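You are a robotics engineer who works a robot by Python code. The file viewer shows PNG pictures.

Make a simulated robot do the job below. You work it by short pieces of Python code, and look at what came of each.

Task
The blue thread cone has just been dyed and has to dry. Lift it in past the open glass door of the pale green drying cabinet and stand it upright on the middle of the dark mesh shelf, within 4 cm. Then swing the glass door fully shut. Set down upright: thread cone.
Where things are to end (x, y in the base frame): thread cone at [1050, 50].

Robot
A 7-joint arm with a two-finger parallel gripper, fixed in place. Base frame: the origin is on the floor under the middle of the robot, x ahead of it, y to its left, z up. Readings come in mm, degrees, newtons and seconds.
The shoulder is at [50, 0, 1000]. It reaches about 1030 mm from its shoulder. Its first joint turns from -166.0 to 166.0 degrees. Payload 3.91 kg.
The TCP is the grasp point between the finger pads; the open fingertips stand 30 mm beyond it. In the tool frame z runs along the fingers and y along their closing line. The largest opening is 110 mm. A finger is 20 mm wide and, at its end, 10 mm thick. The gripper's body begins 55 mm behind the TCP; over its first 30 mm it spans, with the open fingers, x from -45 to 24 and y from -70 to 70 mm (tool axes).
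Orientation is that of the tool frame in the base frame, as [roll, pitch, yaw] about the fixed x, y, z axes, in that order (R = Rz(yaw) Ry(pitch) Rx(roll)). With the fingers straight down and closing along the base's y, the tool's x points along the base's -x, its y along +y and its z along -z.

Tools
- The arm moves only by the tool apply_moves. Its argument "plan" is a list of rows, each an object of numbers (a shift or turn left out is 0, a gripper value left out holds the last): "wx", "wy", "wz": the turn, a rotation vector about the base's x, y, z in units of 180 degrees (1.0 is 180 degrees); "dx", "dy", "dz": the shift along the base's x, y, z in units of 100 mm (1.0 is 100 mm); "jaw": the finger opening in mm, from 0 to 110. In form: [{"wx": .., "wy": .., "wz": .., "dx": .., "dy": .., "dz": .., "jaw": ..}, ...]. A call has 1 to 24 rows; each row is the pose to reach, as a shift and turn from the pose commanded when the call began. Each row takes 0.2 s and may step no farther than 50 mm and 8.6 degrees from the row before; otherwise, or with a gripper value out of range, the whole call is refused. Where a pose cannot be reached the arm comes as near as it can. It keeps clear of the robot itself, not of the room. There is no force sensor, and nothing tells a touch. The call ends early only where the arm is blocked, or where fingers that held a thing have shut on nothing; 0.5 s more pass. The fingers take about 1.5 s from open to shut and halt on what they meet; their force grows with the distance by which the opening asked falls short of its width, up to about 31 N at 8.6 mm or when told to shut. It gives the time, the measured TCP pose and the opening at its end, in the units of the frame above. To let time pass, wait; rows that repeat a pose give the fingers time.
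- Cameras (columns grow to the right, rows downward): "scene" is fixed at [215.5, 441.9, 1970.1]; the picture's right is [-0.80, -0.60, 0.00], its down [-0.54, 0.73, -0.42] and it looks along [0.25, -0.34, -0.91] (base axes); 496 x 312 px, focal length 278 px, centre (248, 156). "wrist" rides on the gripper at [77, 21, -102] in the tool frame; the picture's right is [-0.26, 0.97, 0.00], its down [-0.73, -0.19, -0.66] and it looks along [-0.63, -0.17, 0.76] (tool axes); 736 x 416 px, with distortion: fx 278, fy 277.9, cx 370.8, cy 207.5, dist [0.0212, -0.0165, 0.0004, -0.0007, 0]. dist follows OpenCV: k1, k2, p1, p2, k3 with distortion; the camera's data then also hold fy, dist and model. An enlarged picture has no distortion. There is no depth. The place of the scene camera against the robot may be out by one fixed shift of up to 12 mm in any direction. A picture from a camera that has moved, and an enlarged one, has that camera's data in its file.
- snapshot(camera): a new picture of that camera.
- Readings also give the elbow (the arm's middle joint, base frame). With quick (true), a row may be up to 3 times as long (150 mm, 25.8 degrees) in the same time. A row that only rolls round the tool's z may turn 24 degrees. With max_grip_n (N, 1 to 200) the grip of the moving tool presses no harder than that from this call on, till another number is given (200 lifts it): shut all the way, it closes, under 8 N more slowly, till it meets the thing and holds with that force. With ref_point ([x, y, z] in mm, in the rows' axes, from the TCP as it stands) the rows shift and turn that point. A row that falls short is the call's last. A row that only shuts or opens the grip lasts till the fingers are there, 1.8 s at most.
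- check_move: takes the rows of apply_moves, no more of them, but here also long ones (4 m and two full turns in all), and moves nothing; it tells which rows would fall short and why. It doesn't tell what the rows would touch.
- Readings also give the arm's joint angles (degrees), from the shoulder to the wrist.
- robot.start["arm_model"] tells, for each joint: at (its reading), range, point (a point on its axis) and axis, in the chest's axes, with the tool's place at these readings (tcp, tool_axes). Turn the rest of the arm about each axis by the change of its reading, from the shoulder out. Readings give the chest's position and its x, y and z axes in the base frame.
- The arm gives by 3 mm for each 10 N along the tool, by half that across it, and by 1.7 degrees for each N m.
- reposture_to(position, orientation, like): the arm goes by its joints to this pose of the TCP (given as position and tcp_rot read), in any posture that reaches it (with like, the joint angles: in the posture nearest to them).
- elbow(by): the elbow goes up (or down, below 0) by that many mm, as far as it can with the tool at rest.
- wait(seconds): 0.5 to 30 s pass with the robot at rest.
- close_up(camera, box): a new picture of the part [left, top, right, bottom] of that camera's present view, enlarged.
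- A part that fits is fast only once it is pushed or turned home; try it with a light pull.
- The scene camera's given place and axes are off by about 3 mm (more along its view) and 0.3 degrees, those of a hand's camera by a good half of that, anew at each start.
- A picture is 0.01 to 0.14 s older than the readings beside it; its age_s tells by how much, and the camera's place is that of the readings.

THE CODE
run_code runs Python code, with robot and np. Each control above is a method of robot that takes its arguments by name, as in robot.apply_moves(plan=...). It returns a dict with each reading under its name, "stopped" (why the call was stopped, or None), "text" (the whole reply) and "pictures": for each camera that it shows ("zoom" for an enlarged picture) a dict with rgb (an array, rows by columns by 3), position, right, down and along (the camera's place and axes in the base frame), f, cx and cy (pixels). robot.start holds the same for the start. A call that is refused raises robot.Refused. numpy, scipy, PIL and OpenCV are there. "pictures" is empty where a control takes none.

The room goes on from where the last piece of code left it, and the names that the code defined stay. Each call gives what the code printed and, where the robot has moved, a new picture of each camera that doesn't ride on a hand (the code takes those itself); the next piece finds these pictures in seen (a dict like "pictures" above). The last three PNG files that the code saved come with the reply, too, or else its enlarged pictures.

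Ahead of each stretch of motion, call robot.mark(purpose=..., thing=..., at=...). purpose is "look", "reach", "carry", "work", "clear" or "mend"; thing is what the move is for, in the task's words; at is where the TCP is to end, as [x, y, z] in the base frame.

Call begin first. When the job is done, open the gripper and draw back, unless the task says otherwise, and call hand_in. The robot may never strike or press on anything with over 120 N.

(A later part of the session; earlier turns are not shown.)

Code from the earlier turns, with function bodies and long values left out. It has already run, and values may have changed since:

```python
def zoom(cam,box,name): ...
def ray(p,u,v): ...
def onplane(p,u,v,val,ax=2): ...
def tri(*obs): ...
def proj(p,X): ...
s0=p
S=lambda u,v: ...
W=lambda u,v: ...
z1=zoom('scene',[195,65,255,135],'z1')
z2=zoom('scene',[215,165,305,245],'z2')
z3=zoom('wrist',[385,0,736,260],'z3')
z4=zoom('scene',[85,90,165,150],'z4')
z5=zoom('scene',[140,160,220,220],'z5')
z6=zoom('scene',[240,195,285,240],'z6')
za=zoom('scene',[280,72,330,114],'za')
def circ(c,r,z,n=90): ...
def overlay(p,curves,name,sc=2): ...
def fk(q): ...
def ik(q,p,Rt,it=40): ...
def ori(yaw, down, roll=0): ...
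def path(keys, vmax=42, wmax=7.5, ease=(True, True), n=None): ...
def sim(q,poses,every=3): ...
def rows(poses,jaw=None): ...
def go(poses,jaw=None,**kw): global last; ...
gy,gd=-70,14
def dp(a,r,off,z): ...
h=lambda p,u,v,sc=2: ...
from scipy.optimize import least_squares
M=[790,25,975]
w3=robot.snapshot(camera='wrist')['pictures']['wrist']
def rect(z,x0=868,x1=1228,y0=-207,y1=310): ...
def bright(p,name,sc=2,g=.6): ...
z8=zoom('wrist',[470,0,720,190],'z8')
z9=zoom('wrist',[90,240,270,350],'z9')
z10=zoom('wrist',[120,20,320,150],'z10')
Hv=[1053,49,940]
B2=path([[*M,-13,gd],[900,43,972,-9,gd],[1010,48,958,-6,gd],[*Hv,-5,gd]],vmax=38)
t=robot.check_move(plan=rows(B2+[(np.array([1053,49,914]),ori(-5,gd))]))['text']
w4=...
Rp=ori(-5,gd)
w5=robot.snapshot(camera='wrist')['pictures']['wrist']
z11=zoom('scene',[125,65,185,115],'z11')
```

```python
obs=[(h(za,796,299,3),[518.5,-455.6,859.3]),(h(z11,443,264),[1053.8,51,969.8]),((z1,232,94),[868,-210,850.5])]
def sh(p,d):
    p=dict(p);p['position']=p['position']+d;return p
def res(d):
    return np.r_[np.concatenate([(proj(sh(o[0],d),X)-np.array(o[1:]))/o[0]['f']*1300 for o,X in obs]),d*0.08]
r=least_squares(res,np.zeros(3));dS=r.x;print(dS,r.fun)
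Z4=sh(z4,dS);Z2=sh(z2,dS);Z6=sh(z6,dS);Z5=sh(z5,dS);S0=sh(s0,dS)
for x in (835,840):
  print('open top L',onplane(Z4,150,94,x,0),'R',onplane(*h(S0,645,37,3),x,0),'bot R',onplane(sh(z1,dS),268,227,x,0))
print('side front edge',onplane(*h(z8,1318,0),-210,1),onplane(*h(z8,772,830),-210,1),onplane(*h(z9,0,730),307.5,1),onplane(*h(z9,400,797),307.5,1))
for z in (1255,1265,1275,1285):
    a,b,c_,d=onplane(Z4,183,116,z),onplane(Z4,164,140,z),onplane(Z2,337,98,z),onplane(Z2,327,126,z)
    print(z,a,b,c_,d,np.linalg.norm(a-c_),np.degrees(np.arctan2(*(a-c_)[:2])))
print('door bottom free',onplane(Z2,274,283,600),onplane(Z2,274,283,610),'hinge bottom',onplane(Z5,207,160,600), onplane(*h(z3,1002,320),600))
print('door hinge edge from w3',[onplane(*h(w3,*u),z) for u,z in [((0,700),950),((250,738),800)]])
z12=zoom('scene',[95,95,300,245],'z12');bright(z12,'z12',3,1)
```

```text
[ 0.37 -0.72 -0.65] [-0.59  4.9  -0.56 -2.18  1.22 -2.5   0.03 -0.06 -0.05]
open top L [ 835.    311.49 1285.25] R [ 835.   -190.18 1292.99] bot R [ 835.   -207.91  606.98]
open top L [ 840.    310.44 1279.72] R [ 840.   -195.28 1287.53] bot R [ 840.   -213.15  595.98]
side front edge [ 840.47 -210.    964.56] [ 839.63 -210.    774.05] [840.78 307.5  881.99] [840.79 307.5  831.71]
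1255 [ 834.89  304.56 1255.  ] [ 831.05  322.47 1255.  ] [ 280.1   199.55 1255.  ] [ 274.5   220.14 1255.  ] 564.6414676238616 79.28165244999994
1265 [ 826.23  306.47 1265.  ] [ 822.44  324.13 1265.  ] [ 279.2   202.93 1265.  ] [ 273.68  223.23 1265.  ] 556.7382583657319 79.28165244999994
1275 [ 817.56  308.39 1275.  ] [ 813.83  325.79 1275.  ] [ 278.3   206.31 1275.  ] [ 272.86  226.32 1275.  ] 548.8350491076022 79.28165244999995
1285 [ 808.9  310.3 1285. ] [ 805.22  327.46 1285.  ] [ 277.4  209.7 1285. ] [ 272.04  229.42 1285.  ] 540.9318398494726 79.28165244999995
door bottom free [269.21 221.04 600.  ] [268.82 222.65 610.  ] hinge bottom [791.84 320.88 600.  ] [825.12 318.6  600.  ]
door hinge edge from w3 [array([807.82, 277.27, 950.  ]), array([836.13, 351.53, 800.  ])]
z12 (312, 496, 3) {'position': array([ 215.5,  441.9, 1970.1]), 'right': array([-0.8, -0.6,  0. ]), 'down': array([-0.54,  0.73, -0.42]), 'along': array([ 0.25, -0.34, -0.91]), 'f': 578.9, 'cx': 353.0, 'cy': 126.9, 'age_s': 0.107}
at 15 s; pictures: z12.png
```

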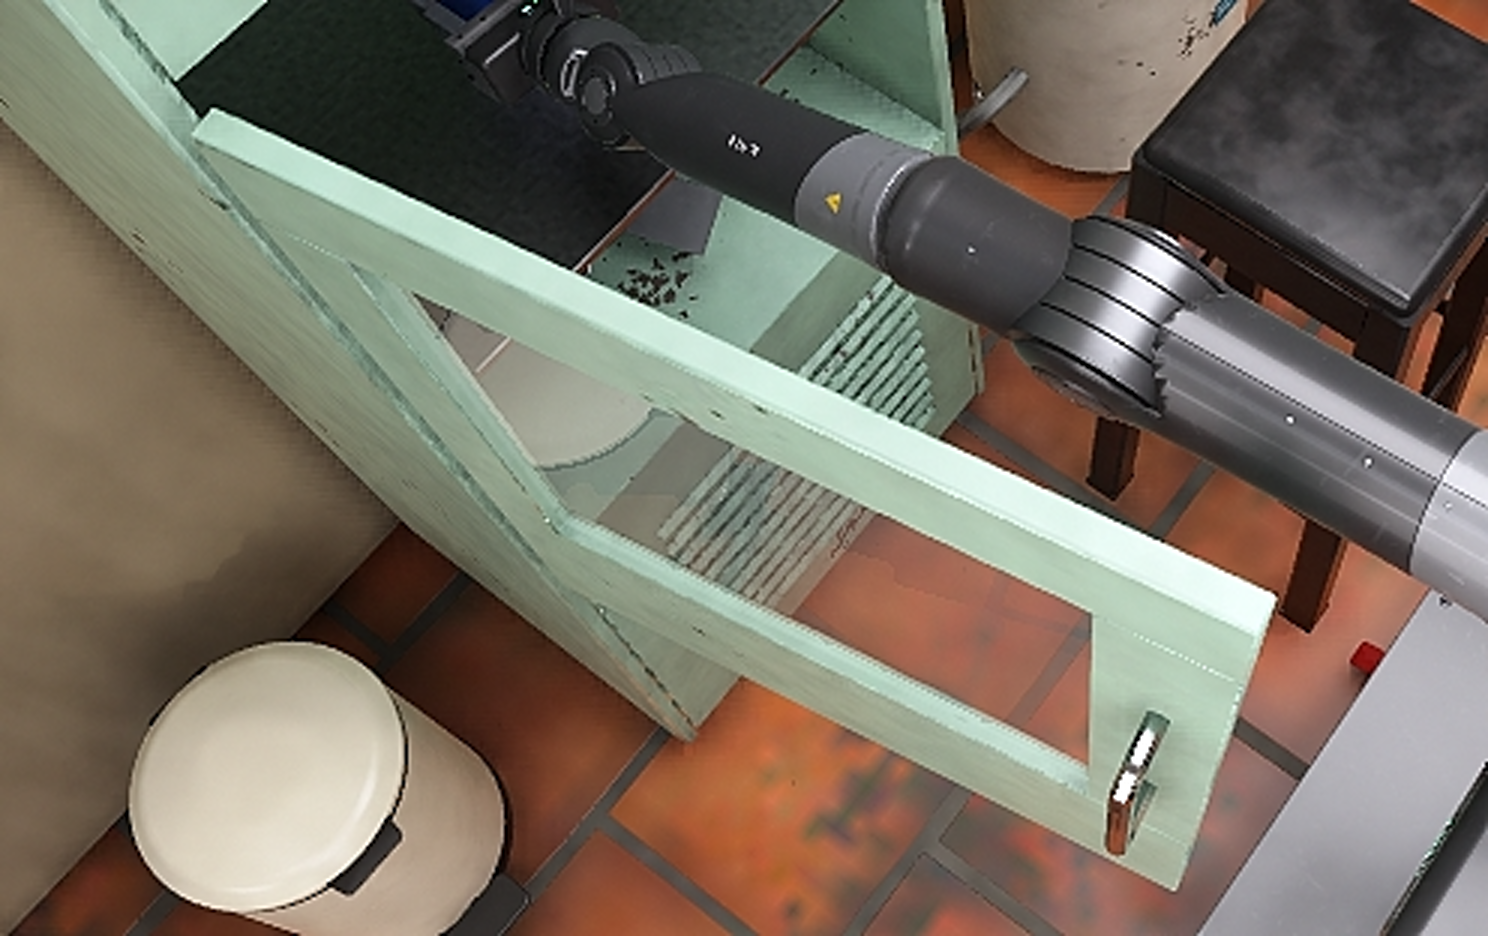

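```python
H=np.array([818,326.]);A0=79.5
def on_door(p,u,v,a=A0,off=0):
    o,d=ray(p,u,v);a=np.radians(a);uu=np.array([-np.sin(a),-np.cos(a),0]);n=np.array([-np.cos(a),np.sin(a),0]);H3=np.r_[H,0]
    X=o+d*(off-(o-H3)@n)/(d@n);return np.array([(X-H3)@uu,X[2]]).round()
print('window corner',on_door(z2,222,111),'joint',on_door(z2,317,155),'handle',on_door(z6,257,103),on_door(z6,246,182),'top',on_door(z2,327,126))
def boxd(P,lo,hi):
    d=np.maximum(np.array(lo)-P,P-np.array(hi));return np.linalg.norm(np.maximum(d,0),axis=1)+np.minimum(d.max(1),0)
def doord(P,a):
    a=np.radians(a);u=np.array([-np.sin(a),-np.cos(a)]);n=np.array([-np.cos(a),np.sin(a)])
    Q=np.stack([(P[:,:2]-H)@u,(P[:,:2]-H)@n,P[:,2]],1)
    return np.minimum(boxd(Q,[0,-20,600],[555,0,1278]),boxd(Q,[495,0,900],[525,55,1100]))
def cabd(P):
    return np.min([boxd(P,[840,-230,1280],[1290,330,1425]),boxd(P,[840,-230,0],[1290,-210,1425]),boxd(P,[840,308,0],[1290,330,1425]),boxd(P,[868,-210,838],[1290,330,851]),boxd(P,[805,-50,1328],[840,5,1382])],0)
def grid(lo,hi,n=4):return np.stack(np.meshgrid(*[np.linspace(a,b,n) for a,b in zip(lo,hi)]),-1).reshape(-1,3)
def clear(q,a,jaw):
    x,R,P,_=fk(q);out={}
    parts={'upper':(np.linspace(P[1],P[3],12),65),'elbow':(P[3:4],85),'fore':(np.linspace(P[4],P[5],12),52),'wrist':(np.linspace(P[5],x-110*R[:,2],5),45),
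      'body':(x+grid([-45,-70,-110],[26,70,-55])@R.T,0),'cam':(x+np.array([[85,23,-112]])@R.T,32),'fing':(x+grid([-10,-jaw/2-10,-55],[10,jaw/2+10,30],5)@R.T,0)}
    return {k:(int(doord(p,a).min()-r),int(cabd(p).min()-r)) for k,(p,r) in parts.items()}
def simc(q,poses,angs,jaws):
    for i,(p,R) in enumerate(poses):
        q,e=ik(q,p,R);cl=clear(q,angs[i],jaws[i])
        print(i,p.round(),q.round(),{k:v for k,v in cl.items() if min(v)<70},'ERR %.3f'%e if e>2e-3 else '')
    return q
def push_key(a,gap,r=480,zt=1228):
    # fingertips 'gap' mm off the outer face of the door at angle a
    f=a/A0;yaw=-22-33*f;dn=30+18*f;R=ori(yaw,dn)
    ar=np.radians(a);n=np.array([-np.cos(ar),np.sin(ar),0])
    ext=abs(10*R[:,0]@n)+abs(10*R[:,1]@n)
    tip=np.array(dp(a,r,gap+ext,zt));return [*(tip-30*R[:,2]),yaw,dn]
K0=push_key(A0,25);print(K0)
Out=[[1053,49,918,-5,gd],[960,57,936,-6,gd],[800,55,1000,-14,18],[600,70,1240,-35,32],[470,150,1335,-45,36]]
C1=path(Out);print(len(C1))
q=simc(np.array(last['joint angles']),C1,[A0]*40,[100]*40)
C2=path([Out[-1],[385,270,1335,-50,38],[K0[0]+3,K0[1]+10,1300,-53,43],K0],vmax=36)
q=simc(q,C2,[A0]*40,[0]*40)
angs=np.linspace(A0,0,17);D=[(np.array(k[:3]),ori(*k[3:])) for k in [push_key(a,0) for a in angs]]
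q=simc(q,D,angs,[0]*40)
```

```text
window corner [ 478. 1194.] joint [ 555. 1196.] handle [ 518. 1073.] [521. 902.] top [ 554. 1269.]
[np.float64(327.9797745835739), np.float64(290.27849749126455), np.float64(1250.2943447643217), -55.0, 48.0]
20
0 [1037.   51.  920.] [  -7.   71.   -5.   43. -137.   13.  -36.] {'wrist': (191, 50), 'body': (203, 38), 'fing': (251, 52)} 
1 [1006.   54.  926.] [  -5.   65.    1.   56. -146.   20.  -31.] {'wrist': (182, 56), 'body': (186, 44), 'fing': (230, 57)} 
2 [965.  57. 935.] [  -4.   58.    4.   69. -150.   26.  -27.] {'wrist': (170, 65), 'body': (170, 53), 'fing': (206, 66)} 
3 [925.  57. 946.] [  -4.   52.    5.   79. -151.   30.  -26.] {'body': (162, 64)} 
4 [885.  56. 959.] [  -5.   46.    4.   88. -149.   33.  -26.] {} 
5 [847.  55. 975.] [  -6.   41.    4.   95. -144.   35.  -27.] {} 
6 [810.  55. 994.] [  -8.   35.    2.  101. -138.   36.  -30.] {} 
7 [ 776.   55. 1018.] [ -11.   30.    1.  106. -131.   35.  -34.] {} 
8 [ 746.   56. 1048.] [ -13.   24.   -1.  109. -120.   34.  -42.] {} 
9 [ 720.   57. 1081.] [ -16.   19.   -2.  110. -108.   34.  -53.] {} 
10 [ 696.   59. 1115.] [-18.  15.  -2. 110. -94.  35. -65.] {'fore': (62, 270), 'wrist': (69, 217)} 
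11 [ 673.   61. 1150.] [-18.  10.  -1. 109. -82.  39. -76.] {'fore': (50, 279), 'wrist': (57, 221)} 
12 [ 649.   64. 1184.] [-19.   7.   0. 108. -73.  44. -84.] {'fore': (39, 294), 'wrist': (46, 232)} 
13 [ 623.   67. 1216.] [-20.   3.   1. 106. -66.  50. -90.] {'fore': (37, 312), 'wrist': (44, 245), 'body': (67, 207)} 
14 [ 594.   71. 1246.] [-21.   0.   2. 105. -61.  56. -93.] {'fore': (48, 335), 'wrist': (55, 267), 'body': (56, 232)} 
15 [ 563.   83. 1271.] [-22.  -2.   4. 103. -58.  63. -95.] {'fore': (63, 359), 'wrist': (64, 296), 'body': (42, 258)} 
16 [ 533.  101. 1294.] [-24.  -4.   6. 101. -56.  70. -95.] {'wrist': (65, 329), 'body': (40, 284)} 
17 [ 504.  123. 1314.] [-26.  -5.   9.  99. -54.  77. -94.] {'wrist': (66, 357), 'body': (38, 310)} 
18 [ 482.  141. 1328.] [-28.  -5.  11.  97. -53.  83. -93.] {'body': (45, 330)} 
19 [ 470.  150. 1335.] [-28.  -5.  12.  96. -53.  86. -92.] {'body': (52, 341)} 
0 [ 465.  162. 1335.] [-29.  -4.  13.  95. -53.  87. -91.] {'body': (52, 346)} 
1 [ 454.  184. 1335.] [-31.  -3.  15.  94. -53.  91. -88.] {'body': (53, 356), 'fing': (65, 358)} 
2 [ 437.  213. 1335.] [-33.  -1.  17.  92. -53.  95. -85.] {'body': (53, 371), 'fing': (44, 375)} 
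3 [ 417.  239. 1335.] [-35.   1.  20.  90. -53. 100. -82.] {'body': (55, 390), 'fing': (31, 395)} 
4 [ 394.  263. 1335.] [-37.   2.  22.  88. -52. 105. -79.] {'body': (68, 411), 'fing': (30, 419)} 
5 [ 368.  282. 1331.] [-39.   3.  24.  87. -50. 109. -75.] {'fing': (32, 446)} 
6 [ 342.  296. 1315.] [-41.   3.  25.  88. -46. 110. -70.] {'fing': (36, 472)} 
7 [ 329.  299. 1287.] [-41.   3.  25.  91. -42. 108. -65.] {'fing': (33, 485)} 
8 [ 328.  295. 1263.] [-40.   2.  25.  95. -39. 105. -63.] {'body': (62, 466), 'fing': (28, 488)} 
9 [ 328.  290. 1250.] [-40.   1.  24.  97. -37. 103. -62.] {'body': (51, 464), 'fing': (25, 489)} 
0 [ 333.  266. 1250.] [-38.  -2.  23. 100. -37. 101. -65.] {'wrist': (65, 504), 'body': (34, 460), 'fing': (0, 485)} 
1 [ 340.  224. 1250.] [-36.  -7.  20. 105. -38.  96. -70.] {'wrist': (67, 500), 'body': (36, 455), 'fing': (0, 477)} 
2 [ 352.  184. 1249.] [-34. -11.  17. 110. -40.  91. -76.] {'wrist': (69, 491), 'body': (39, 446), 'fing': (0, 465)} 
3 [ 366.  145. 1249.] [-32. -15.  13. 113. -42.  86. -81.] {'body': (42, 434), 'fing': (0, 440)} 
4 [ 384.  107. 1249.] [-31. -17.   9. 116. -44.  81. -86.] {'body': (45, 419), 'fing': (0, 413)} 
5 [ 406.   71. 1248.] [-29. -19.   5. 118. -47.  75. -91.] {'body': (48, 390), 'fing': (0, 386)} 
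6 [ 430.   37. 1248.] [-28. -19.   0. 119. -49.  69. -96.] {'body': (52, 359), 'fing': (0, 359)} 
7 [ 458.    5. 1247.] [ -26.  -18.   -5.  118.  -51.   63. -100.] {'body': (55, 329), 'fing': (0, 331)} 
8 [ 488.  -24. 1247.] [ -25.  -16.   -9.  117.  -53.   56. -104.] {'body': (59, 298), 'fing': (0, 302)} 
9 [ 520.  -51. 1246.] [ -24.  -14.  -14.  115.  -53.   50. -108.] {'body': (59, 267), 'fing': (0, 271)} 
10 [ 554.  -74. 1246.] [ -23.  -10.  -18.  113.  -53.   44. -112.] {'body': (57, 237), 'fing': (0, 241)} 
11 [ 589.  -94. 1245.] [ -23.   -6.  -21.  109.  -51.   38. -117.] {'body': (55, 205), 'fing': (0, 212)} 
12 [ 627. -110. 1245.] [ -22.   -1.  -25.  105.  -46.   32. -123.] {'body': (52, 172), 'fing': (0, 185)} 
13 [ 665. -124. 1245.] [ -20.    4.  -26.  100.  -39.   27. -130.] {'body': (50, 138), 'fing': (0, 149)} 
14 [ 705. -134. 1244.] [ -16.   10.  -26.   95.  -30.   24. -139.] {'body': (47, 104), 'fing': (0, 112)} 
15 [ 745. -141. 1244.] [ -11.   15.  -23.   89.  -22.   22. -148.] {'body': (44, 72), 'fing': (0, 76)} 
16 [ 786. -144. 1243.] [  -6.   20.  -19.   82.  -17.   21. -154.] {'body': (41, 46), 'fing': (0, 48)}
at 15 s; pictures: none, as the robot has not moved
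```

```python
RP=420
K0=push_key(A0,25,RP);print(np.round(K0))
Top=[505,160,1338,-44,35]
Out=[[1053,49,918,-5,gd],[960,55,937,-5,gd],[800,30,1005,-10,17],[630,30,1225,-28,28],Top]
C1=path(Out);print(len(C1))
q=simc(np.array(last['joint angles']),C1,[A0]*40,[100]*40);print(fk(q)[2][3])
C2=path([Top,[435,275,1338,-50,38],[K0[0]+5,K0[1]+10,1302,-53,43],K0],vmax=36)
q=simc(q,C2,[A0]*40,[0]*40)
angs=np.linspace(A0,0,17);D=[(np.array(k[:3]),ori(*k[3:])) for k in [push_key(a,0,RP) for a in angs]]
sim(q,D,2)
q=simc(q,D,angs,[0]*40)
allp=C1[2::4]+[C1[-1]]+C2[1::2]+D[::2];print(len(allp),robot.check_move(plan=rows(allp))['text'])
```

```text
[ 387.  301. 1250.  -55.   48.]
21
0 [1037.   51.  920.] [  -7.   71.   -5.   43. -136.   13.  -36.] {'wrist': (192, 50), 'body': (204, 38), 'fing': (252, 52)} 
1 [1008.   53.  926.] [  -5.   65.    2.   55. -147.   19.  -31.] {'wrist': (184, 56), 'body': (188, 44), 'fing': (232, 57)} 
2 [969.  55. 935.] [  -3.   58.    5.   68. -152.   25.  -27.] {'wrist': (175, 65), 'body': (175, 53), 'fing': (210, 66)} 
3 [931.  53. 946.] [  -2.   53.    7.   78. -155.   30.  -25.] {'body': (169, 64)} 
4 [894.  46. 958.] [  -1.   47.    7.   87. -155.   32.  -23.] {} 
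5 [857.  38. 973.] [  -1.   42.    7.   94. -154.   34.  -23.] {} 
6 [822.  32. 991.] [  -1.   36.    6.  101. -151.   35.  -24.] {} 
7 [ 789.   30. 1013.] [  -3.   31.    5.  106. -147.   34.  -26.] {} 
8 [ 761.   30. 1041.] [  -5.   25.    4.  110. -140.   32.  -30.] {} 
9 [ 736.   30. 1072.] [  -8.   20.    1.  112. -129.   30.  -38.] {} 
10 [ 713.   30. 1105.] [ -12.   15.   -2.  112. -116.   28.  -50.] {} 
11 [ 692.   30. 1139.] [ -14.   11.   -3.  112. -101.   29.  -64.] {} 
12 [ 670.   30. 1173.] [-15.   7.  -3. 111. -86.  32. -77.] {} 
13 [ 647.   30. 1205.] [-16.   3.  -2. 110. -75.  36. -87.] {} 
14 [ 621.   31. 1235.] [-17.  -0.  -1. 109. -67.  42. -94.] {} 
15 [ 594.   45. 1261.] [-18.  -3.   1. 106. -62.  50. -97.] {} 
16 [ 571.   68. 1284.] [-20.  -4.   3. 104. -59.  58. -98.] {'body': (61, 256)} 
17 [ 549.   95. 1303.] [-23.  -4.   6. 100. -57.  67. -97.] {'body': (51, 273)} 
18 [ 528.  125. 1320.] [-25.  -3.   9.  97. -56.  75. -96.] {'body': (44, 289)} 
19 [ 513.  148. 1332.] [-27.  -2.  11.  93. -55.  81. -94.] {'body': (48, 301)} 
20 [ 505.  160. 1338.] [-27.  -1.  12.  92. -55.  84. -93.] {'body': (54, 308)} 
[  74.95   22.27 1420.83]
0 [ 499.  173. 1338.] [-28.  -0.  13.  91. -55.  86. -92.] {'body': (54, 312)} 
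1 [ 488.  197. 1338.] [-30.   2.  15.  89. -55.  90. -89.] {'body': (55, 322), 'fing': (63, 323)} 
2 [ 470.  228. 1338.] [-33.   4.  17.  86. -55.  96. -86.] {'body': (55, 338), 'fing': (41, 341)} 
3 [ 450.  257. 1338.] [-35.   6.  19.  83. -54. 101. -83.] {'body': (62, 355), 'fing': (33, 362)} 
4 [ 427.  283. 1336.] [-38.   8.  21.  81. -53. 106. -79.] {'fing': (33, 386)} 
5 [ 403.  304. 1320.] [-40.   9.  22.  81. -50. 108. -74.] {'fing': (36, 410)} 
6 [ 390.  311. 1290.] [-40.   8.  23.  85. -45. 106. -69.] {'fing': (33, 425)} 
7 [ 387.  306. 1264.] [-39.   7.  22.  89. -42. 103. -67.] {'body': (63, 407), 'fing': (29, 428)} 
8 [ 387.  301. 1250.] [-38.   7.  22.  91. -41. 101. -66.] {'body': (51, 406), 'fing': (25, 429)} 
0 [ 392.  277. 1250.] [-36.   4.  21.  94. -40.  99. -68.] el [  96.   51. 1417.] wr [ 313.  389. 1403.] 
2 [ 408.  205. 1249.] [-32.  -4.  17. 103. -42.  90. -77.] el [  52.   15. 1422.] wr [ 317.  316. 1396.] 
4 [ 436.  137. 1249.] [-28.  -9.  11. 109. -46.  80. -86.] el [  22.   -6. 1421.] wr [ 334.  245. 1390.] 
6 [ 476.   75. 1248.] [-24. -11.   5. 112. -49.  69. -94.] el [  12.  -13. 1420.] wr [ 363.  180. 1383.] 
8 [ 526.   22. 1247.] [ -21.   -9.   -2.  111.  -52.   58. -101.] el [  25.  -11. 1421.] wr [ 402.  121. 1376.] 
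10 [ 583.  -21. 1246.] [ -18.   -5.   -7.  108.  -52.   47. -108.] el [  57.   -3. 1422.] wr [ 448.   71. 1369.] 
12 [ 647.  -54. 1245.] [ -15.    2.  -11.  102.  -50.   37. -116.] el [ 104.    6. 1419.] wr [ 501.   31. 1361.] 
14 [ 715.  -75. 1244.] [ -11.   10.  -13.   93.  -43.   29. -125.] el [ 161.   13. 1407.] wr [ 559.    1. 1353.] 
16 [ 786.  -84. 1243.] [  -6.   19.  -10.   83.  -36.   25. -135.] el [ 222.   10. 1385.] wr [ 621.  -18. 1345.] 
0 [ 392.  277. 1250.] [-36.   4.  21.  94. -40.  99. -68.] {'wrist': (65, 445), 'body': (34, 401), 'fing': (0, 426)} 
1 [ 398.  240. 1250.] [-34.  -0.  19.  99. -41.  94. -72.] {'wrist': (67, 442), 'body': (36, 397), 'fing': (0, 419)} 
2 [ 408.  205. 1249.] [-32.  -4.  17. 103. -42.  90. -77.] {'wrist': (69, 435), 'body': (39, 390), 'fing': (0, 409)} 
3 [ 420.  170. 1249.] [-30.  -7.  14. 106. -44.  85. -81.] {'body': (41, 380), 'fing': (0, 395)} 
4 [ 436.  137. 1249.] [-28.  -9.  11. 109. -46.  80. -86.] {'body': (45, 367), 'fing': (0, 373)} 
5 [ 455.  105. 1248.] [-26. -10.   8. 111. -47.  74. -90.] {'body': (48, 352), 'fing': (0, 346)} 
6 [ 476.   75. 1248.] [-24. -11.   5. 112. -49.  69. -94.] {'body': (52, 330), 'fing': (0, 319)} 
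7 [ 500.   48. 1247.] [-23. -10.   1. 112. -50.  63. -98.] {'body': (55, 301), 'fing': (0, 292)} 
8 [ 526.   22. 1247.] [ -21.   -9.   -2.  111.  -52.   58. -101.] {'body': (59, 271), 'fing': (0, 265)} 
9 [ 554.   -1. 1246.] [ -20.   -7.   -5.  110.  -52.   52. -105.] {'body': (59, 242), 'fing': (0, 239)} 
10 [ 583.  -21. 1246.] [ -18.   -5.   -7.  108.  -52.   47. -108.] {'body': (57, 212), 'fing': (0, 212)} 
11 [ 615.  -39. 1245.] [ -17.   -2.  -10.  105.  -51.   42. -112.] {'body': (55, 183), 'fing': (0, 184)} 
12 [ 647.  -54. 1245.] [ -15.    2.  -11.  102.  -50.   37. -116.] {'body': (52, 153), 'fing': (0, 156)} 
13 [ 680.  -66. 1245.] [ -13.    6.  -13.   98.  -47.   33. -120.] {'body': (50, 123), 'fing': (0, 132)} 
14 [ 715.  -75. 1244.] [ -11.   10.  -13.   93.  -43.   29. -125.] {'body': (47, 94), 'fing': (0, 102)} 
15 [ 750.  -81. 1244.] [  -9.   14.  -12.   88.  -39.   27. -130.] {'body': (44, 66), 'fing': (0, 72)} 
16 [ 786.  -84. 1243.] [  -6.   19.  -10.   83.  -36.   25. -135.] {'wrist': (77, 66), 'body': (41, 43), 'cam': (99, 54), 'fing': (0, 48)} 
19 every row is in reach
at 15 s; pictures: scene
```

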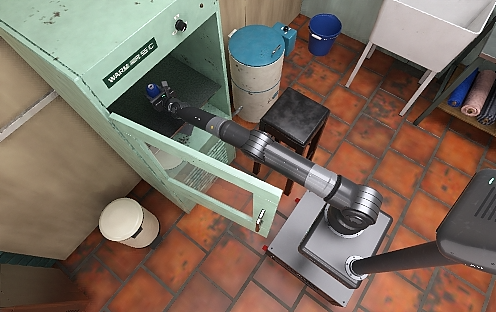

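```python
E=[800,30,1005,-10,17]
robot.mark(purpose='clear',thing='thread cone',at=E[:3])
C0=[(np.array([1053,49,918.]),Rp)]+path([[1053,49,918,-5,gd],[1000,54,929,-5,gd],[940,53,944,-5,gd],E])
go(C0,96)
w6=robot.snapshot(camera='wrist')['pictures']['wrist']
c2=(1054,50.5);overlay(w6,[circ(c2,12,969.8),circ(c2,31,851)],'w6')
z13=zoom('scene',[125,65,185,115],'z13');overlay(z13,[circ(c2,12,969.8),circ(c2,31,851)],'z13')
```

```text
time: 17.8
position: [799.4, 31.8, 1004.4]
tcp_rot: [180.0, -73.0, -9.6]
width: 96.6
joint angles: [-1.5, 32.8, 6.5, 104.8, -149.3, 34.5, -24.6]
elbow: [308.6, 10.9, 1332.7]
joints allow a turn about the tool's z of: [290.0, -180.0]
chest position: [-1.4, 0.1, 999.5]
chest axes: [[1.0, 0.0004, -0.0001], [-0.0004, 1.0, 0.0], [0.0001, 0.0, 1.0]] None
err [-0.6  1.8 -0.6] [-0.   0.   0.4]
z13 (312, 496, 3) {'position': array([ 215.5,  441.9, 1970.1]), 'right': array([-0.8, -0.6,  0. ]), 'down': array([-0.54,  0.73, -0.42]), 'along': array([ 0.25, -0.34, -0.91]), 'f': 1736.8, 'cx': 828.3, 'cy': 567.8, 'age_s': 0.106}
at 18 s; pictures: scene, w6.png, z13.png
```

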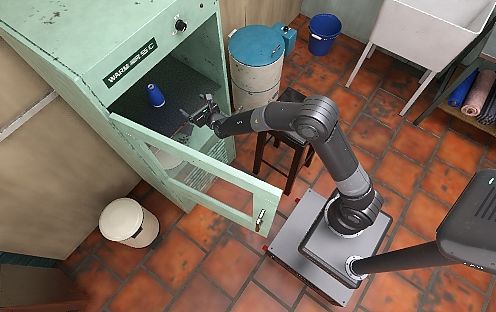

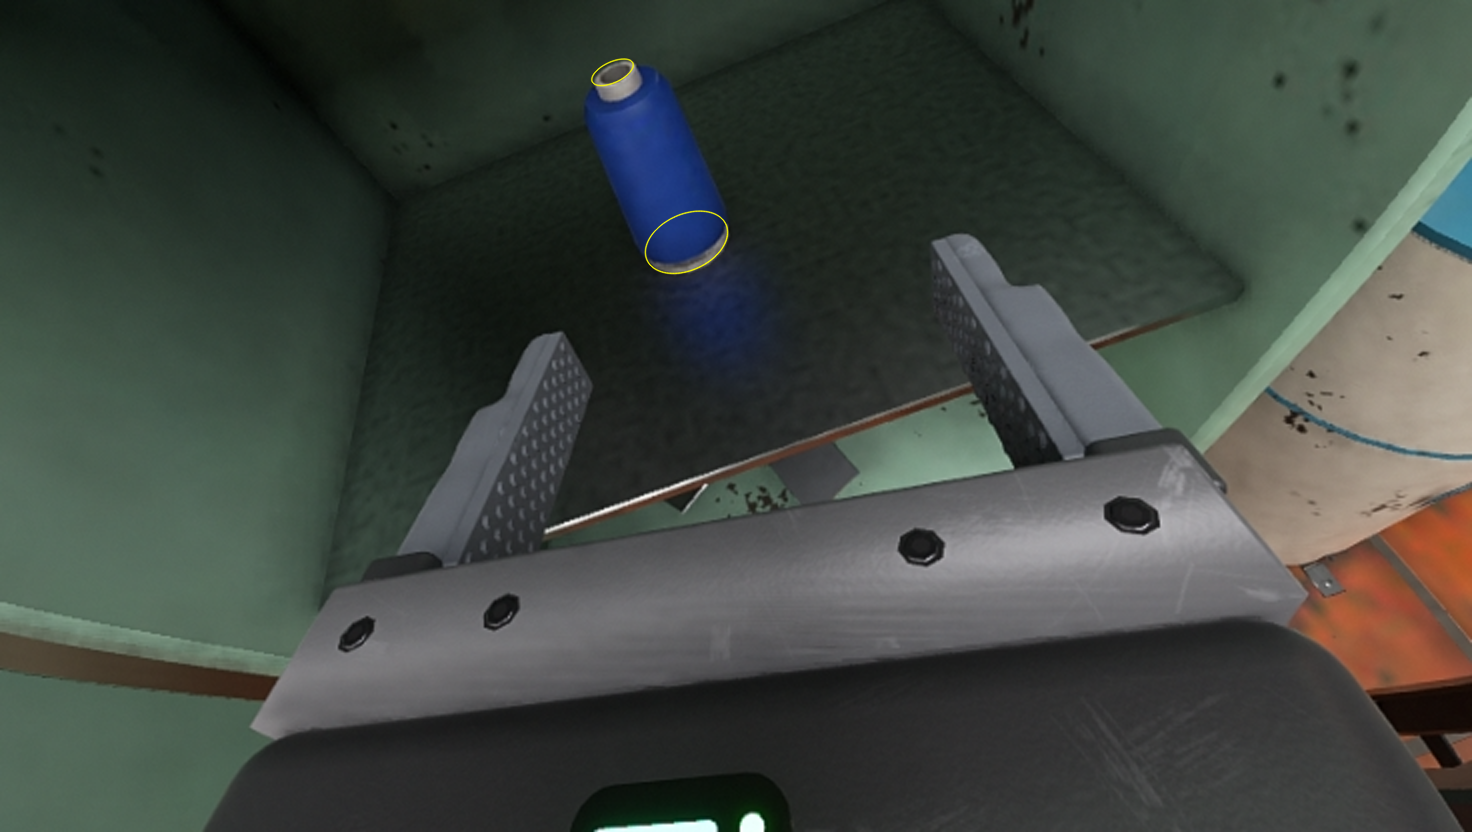

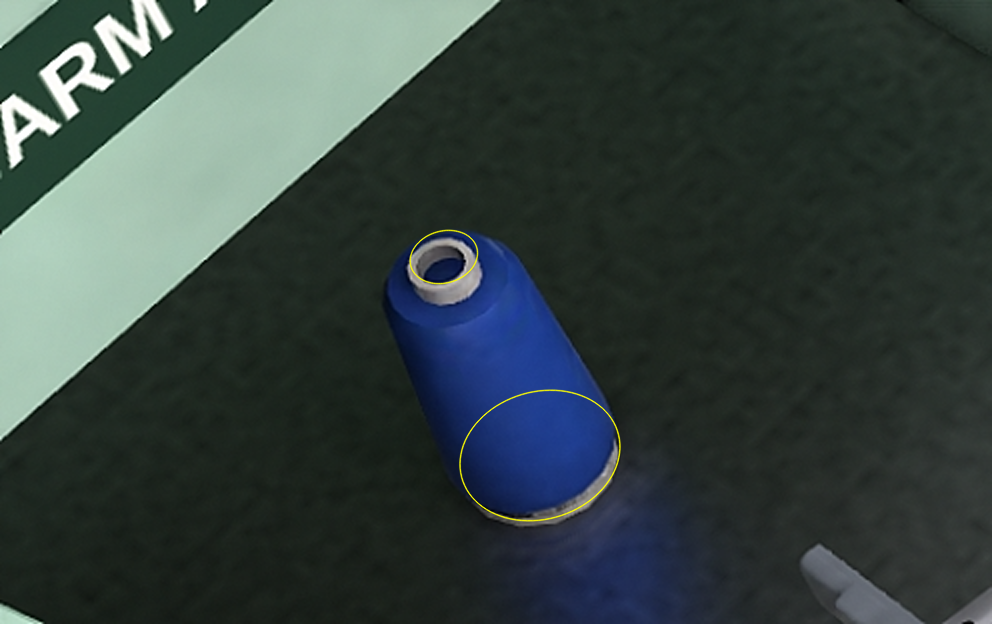

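```python
C=path([E,[630,34,1225,-28,28],Top,[435,275,1338,-50,38],[K0[0]+5,K0[1]+10,1302,-53,43],K0],vmax=38);print(len(C))
jw=[max(0,96-14*(i+1)) for i in range(len(C))]
q=np.array(last['joint angles']);mn=999
for (p_,R_),j in zip(C,jw):
    q,e=ik(q,p_,R_);mn=min(mn,min(min(v) for v in clear(q,A0,j).values()))
t=robot.check_move(plan=rows(C))['text'];print(mn,t)
if mn>=20 and t.startswith('every'):
    robot.mark(purpose='reach',thing='glass door',at=[float(v) for v in K0[:3]])
    go(C,jw)
    w7=robot.snapshot(camera='wrist')['pictures']['wrist']
    def doorlines(a,zt=1272):
        return [np.linspace(dp(a,0,o,z),dp(a,554,o,z),40) for o,z in [(0,zt),(-20,zt),(0,1195)]]+[np.linspace(dp(a,554,0,600),dp(a,554,0,zt),20)]
    def vis(p,L):return [l[((l-p['position'])@p['along'])>0.55*np.linalg.norm(l-p['position'],axis=1)] for l in L]
    overlay(w7,[l for l in vis(w7,doorlines(A0)) if len(l)>1],'w7')
    z14=zoom('scene',[95,95,300,245],'z14');overlay(z14,doorlines(A0),'z14',3)
```

```text
22
25 every row is in reach
time: 22.8
position: [385.6, 302.8, 1251.0]
tcp_rot: [-179.8, -42.2, -55.3]
width: 0.2
joint angles: [-37.1, 6.9, 23.5, 90.9, -40.8, 101.4, -65.5]
elbow: [109.5, 65.8, 1413.3]
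joints allow a turn about the tool's z of: [240.0, -100.0]
chest position: [-1.5, 0.1, 999.5]
chest axes: [[1.0, 0.0004, 0.0], [-0.0004, 1.0, -0.0001], [0.0, 0.0001, 1.0]] None
err [-1.38  1.59  0.71] [-0.08 -0.24 -0.17]
z14 (312, 496, 3) {'position': array([ 215.5,  441.9, 1970.1]), 'right': array([-0.8, -0.6,  0. ]), 'down': array([-0.54,  0.73, -0.42]), 'along': array([ 0.25, -0.34, -0.91]), 'f': 578.9, 'cx': 353.0, 'cy': 126.9, 'age_s': 0.122}
at 23 s; pictures: scene, w7.png, z14.png
```

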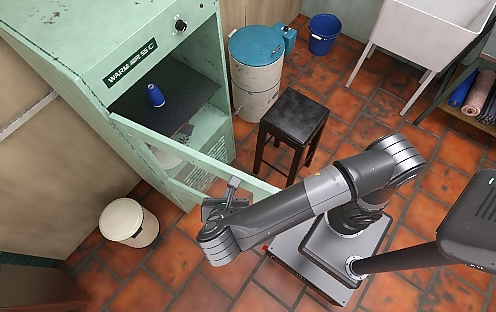

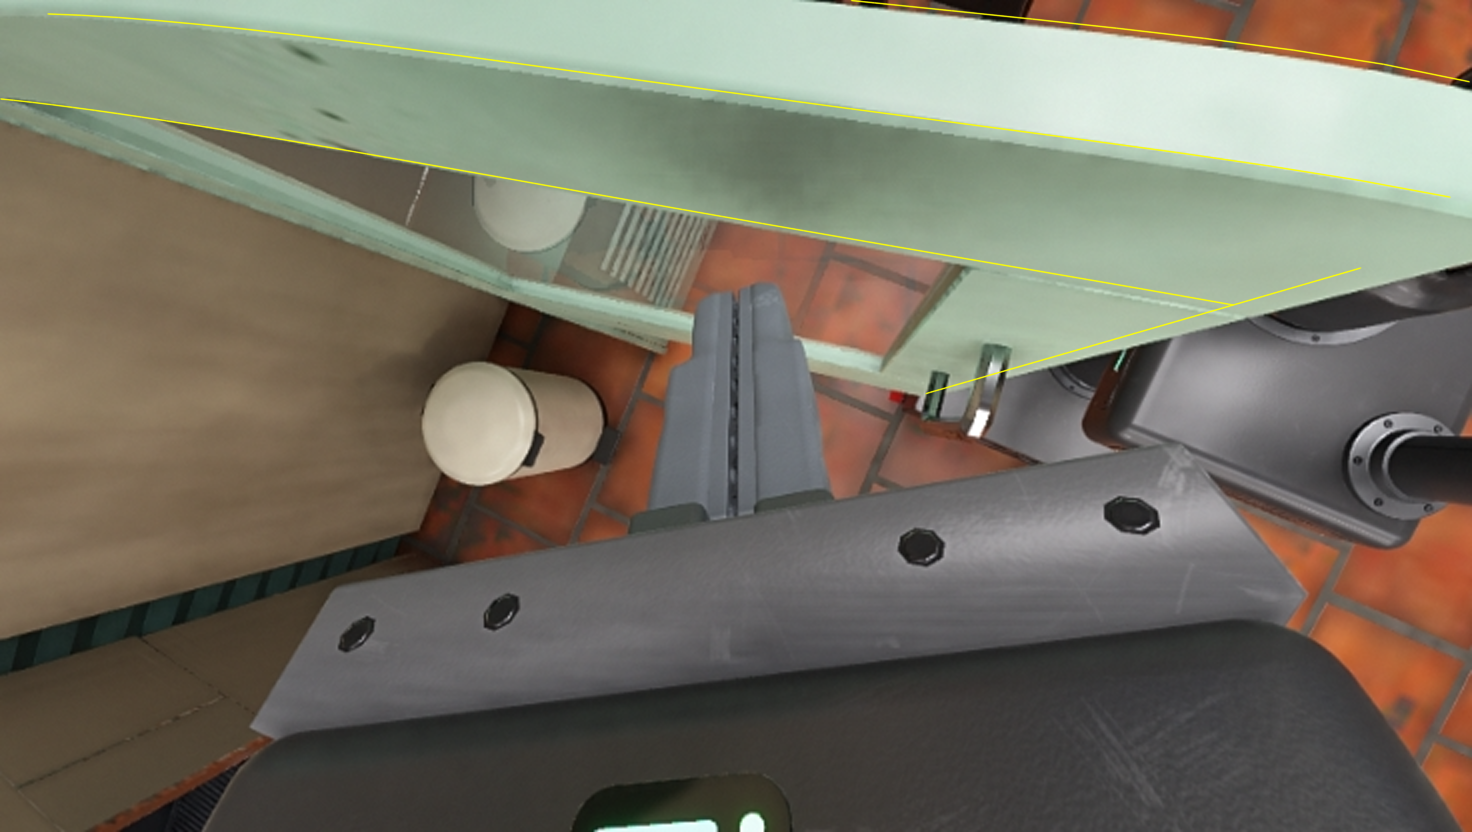

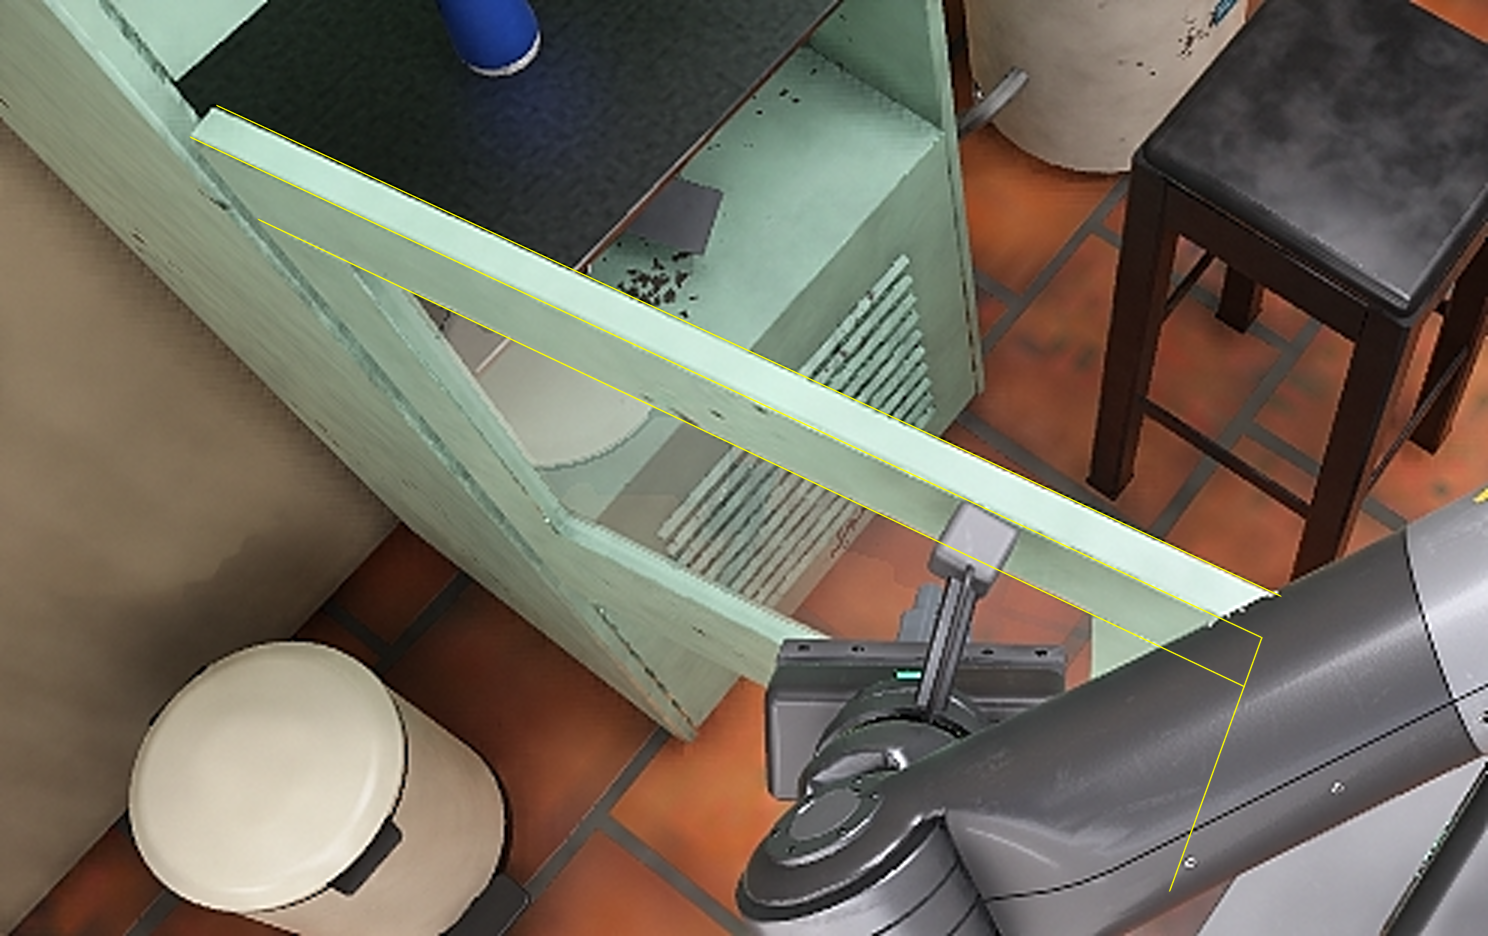

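```python
v=np.array([1.6,2.6,3.6]+[4.4]*12+[4,3.5,3,2.4,1.9,1.4,1.0]);an=A0-np.cumsum(v)/v.sum()*(A0-3)
ks=[push_key(A0,14,RP),push_key(A0,3,RP)]+[push_key(a,0,RP,1230) for a in an]
D=[(np.array(k[:3]),ori(*k[3:])) for k in ks];print(len(D))
t=robot.check_move(plan=rows(D))['text'];print(t)
Kend=push_key(0,0,RP,1230)
if t.startswith('every'):
    robot.mark(purpose='work',thing='glass door',at=[float(x) for x in Kend[:3]])
    go(D)
    w8=robot.snapshot(camera='wrist')['pictures']['wrist']
    overlay(w8,[l for l in vis(w8,doorlines(3)) if len(l)>1],'w8')
    z15=zoom('scene',[90,0,260,170],'z15');overlay(z15,doorlines(3),'z15',3)
    z16=zoom('scene',[170,0,250,52],'z16');bright(z16,'z16',2,1)
```

```text
24
every row is in reach
time: 27.9
position: [763.7, -81.2, 1244.6]
tcp_rot: [-179.7, -59.1, -23.3]
width: 0.2
joint angles: [-4.9, 15.8, -7.8, 86.1, -38.8, 26.5, -131.4]
elbow: [203.0, 8.3, 1393.2]
joints allow a turn about the tool's z of: [360.0, -50.0]
chest position: [-1.4, 0.1, 999.5]
chest axes: [[1.0, 0.0004, -0.0001], [-0.0004, 1.0, 0.0], [0.0001, 0.0, 1.0]] None
err [-0.38  1.61 -0.71] [0.23 0.14 0.2 ]
z15 (312, 496, 3) {'position': array([ 215.5,  441.9, 1970.1]), 'right': array([-0.8, -0.6,  0. ]), 'down': array([-0.54,  0.73, -0.42]), 'along': array([ 0.25, -0.34, -0.91]), 'f': 510.8, 'cx': 382.0, 'cy': 286.3, 'age_s': 0.105}
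z16 (312, 496, 3) {'position': array([ 215.5,  441.9, 1970.1]), 'right': array([-0.8, -0.6,  0. ]), 'down': array([-0.54,  0.73, -0.42]), 'along': array([ 0.25, -0.34, -0.91]), 'f': 1670.0, 'cx': 476.0, 'cy': 936.0, 'age_s': 0.105}
at 28 s; pictures: scene, w8.png, z15.png, z16.png
```

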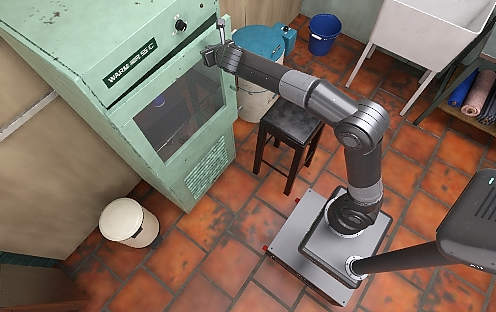

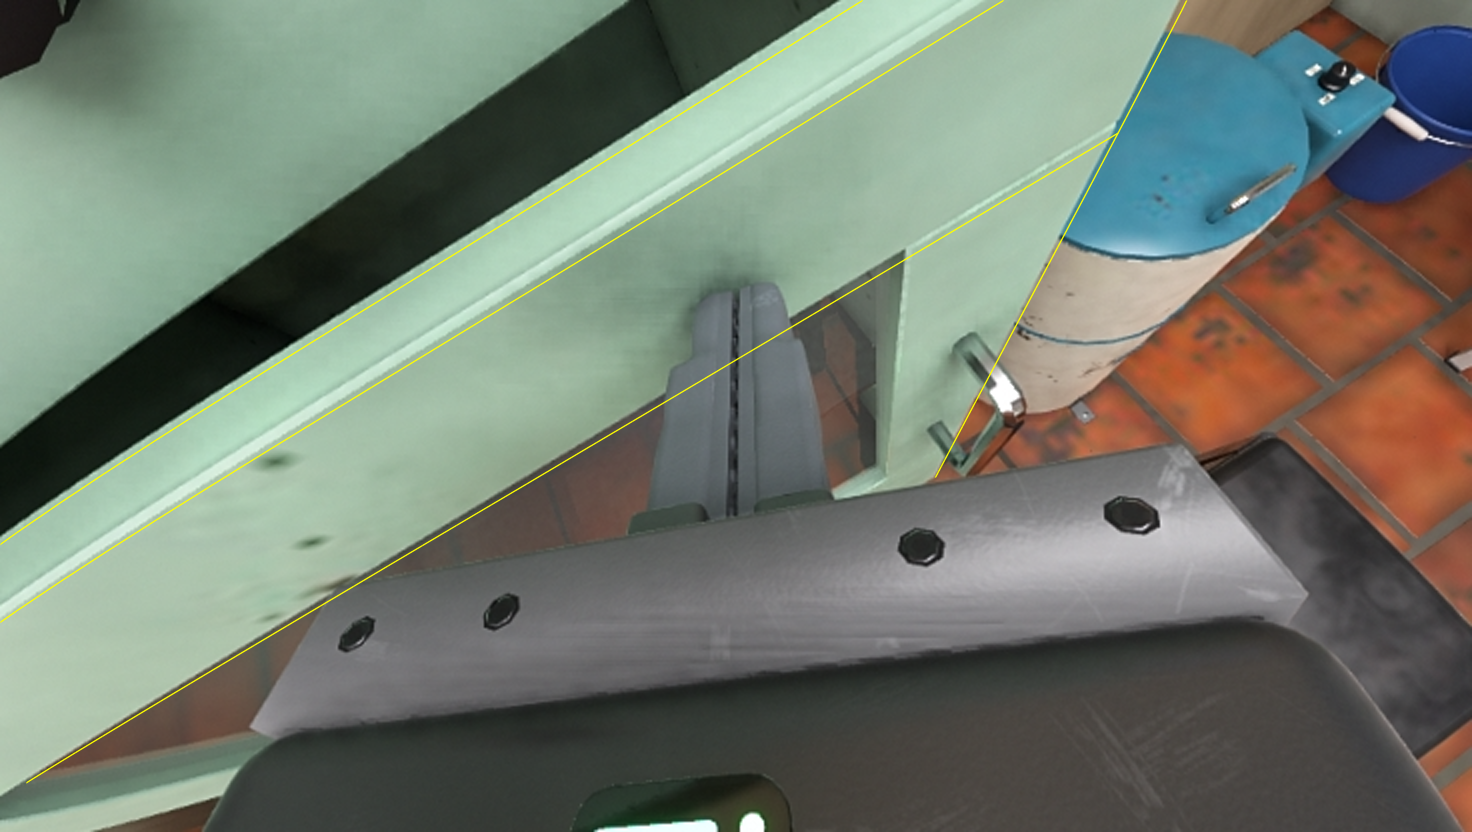

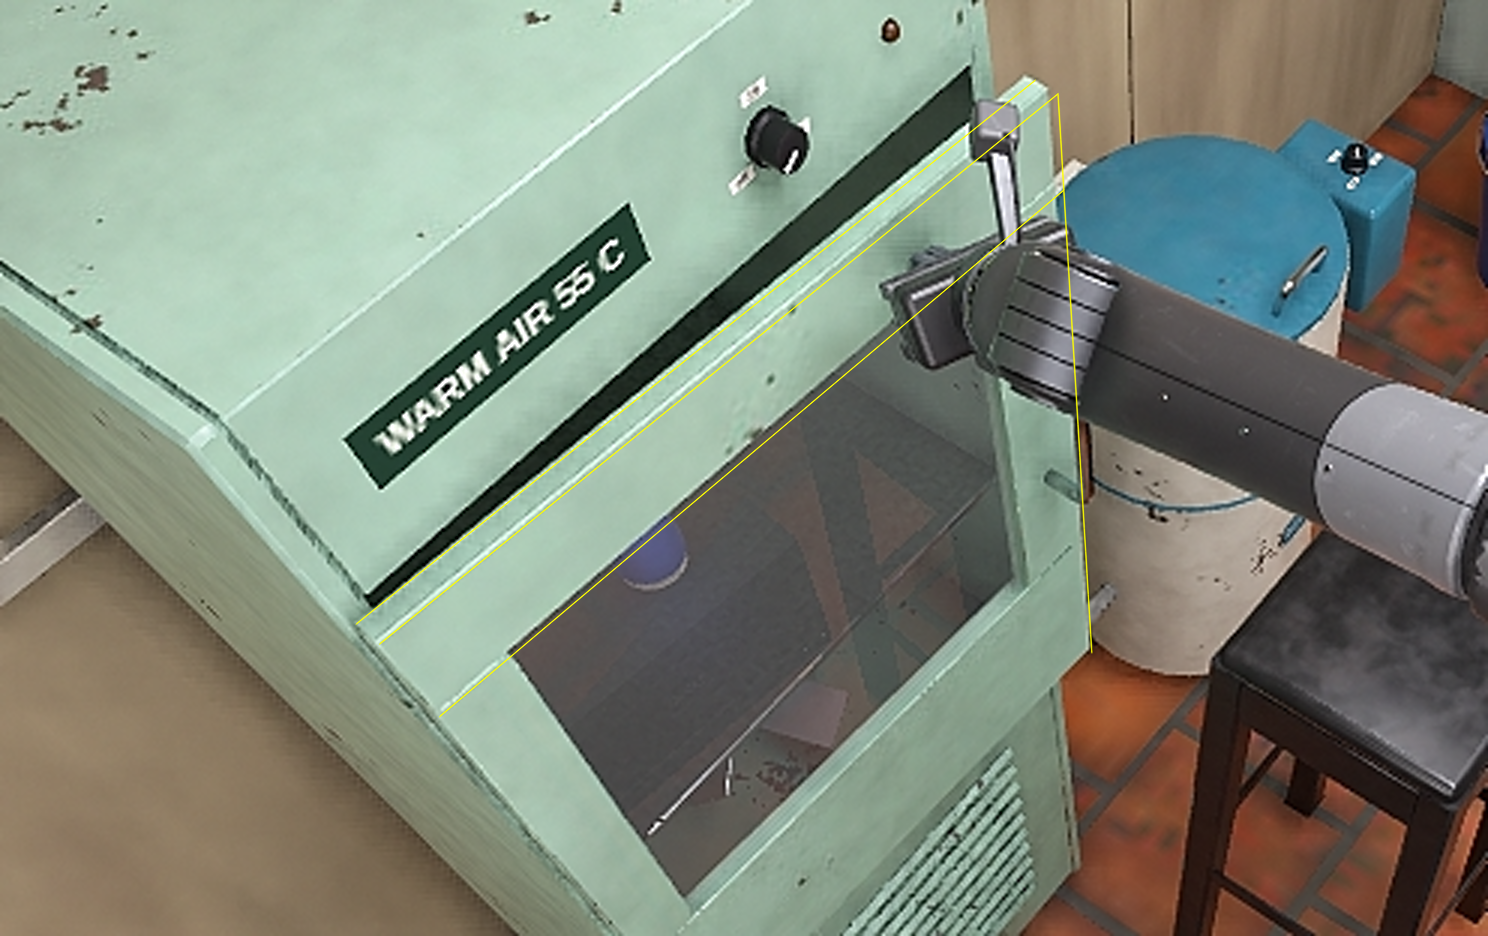

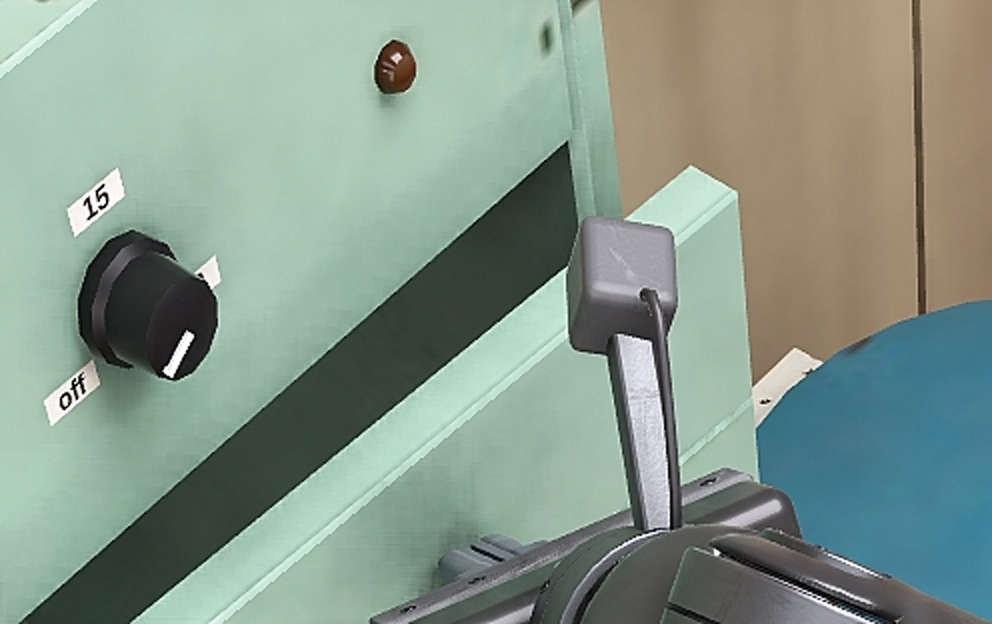

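```python
ks=[push_key(a,g,RP,1230) for a,g in [(2.2,0),(1.3,0),(0.5,0),(0,-1),(0,-4),(0,-6)]]
D=[(np.array(k[:3]),ori(*k[3:])) for k in ks];print(D[-1][0])
robot.mark(purpose='work',thing='glass door',at=D[-1][0].tolist())
go(D)
w9=robot.snapshot(camera='wrist')['pictures']['wrist']
overlay(w9,[l for l in vis(w9,doorlines(0)) if len(l)>1],'w9')
z17=zoom('scene',[90,0,260,170],'z17');bright(z17,'z17',3,1)
z18=zoom('scene',[170,0,250,52],'z18');bright(z18,'z18',2,1)
```

```text
[ 791.53  -84.27 1245.  ]
time: 29.2
position: [785.1, -83.0, 1245.3]
tcp_rot: [-179.9, -59.4, -22.4]
width: 0.0
joint angles: [-4.9, 18.7, -8.8, 82.2, -34.7, 26.0, -135.8]
elbow: [221.6, 8.7, 1385.8]
joints allow a turn about the tool's z of: [360.0, -40.0]
chest position: [-1.9, 0.2, 999.5]
chest axes: [[1.0, 0.0004, 0.0006], [-0.0004, 1.0, -0.0001], [-0.0006, 0.0001, 1.0]] None
err [-6.43  1.27  0.3 ] [ 0.27  0.54 -0.31]
z17 (312, 496, 3) {'position': array([ 215.5,  441.9, 1970.1]), 'right': array([-0.8, -0.6,  0. ]), 'down': array([-0.54,  0.73, -0.42]), 'along': array([ 0.25, -0.34, -0.91]), 'f': 510.8, 'cx': 382.0, 'cy': 286.3, 'age_s': 0.105}
z18 (312, 496, 3) {'position': array([ 215.5,  441.9, 1970.1]), 'right': array([-0.8, -0.6,  0. ]), 'down': array([-0.54,  0.73, -0.42]), 'along': array([ 0.25, -0.34, -0.91]), 'f': 1670.0, 'cx': 476.0, 'cy': 936.0, 'age_s': 0.105}
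at 29 s; pictures: scene, w9.png, z17.png, z18.png
```

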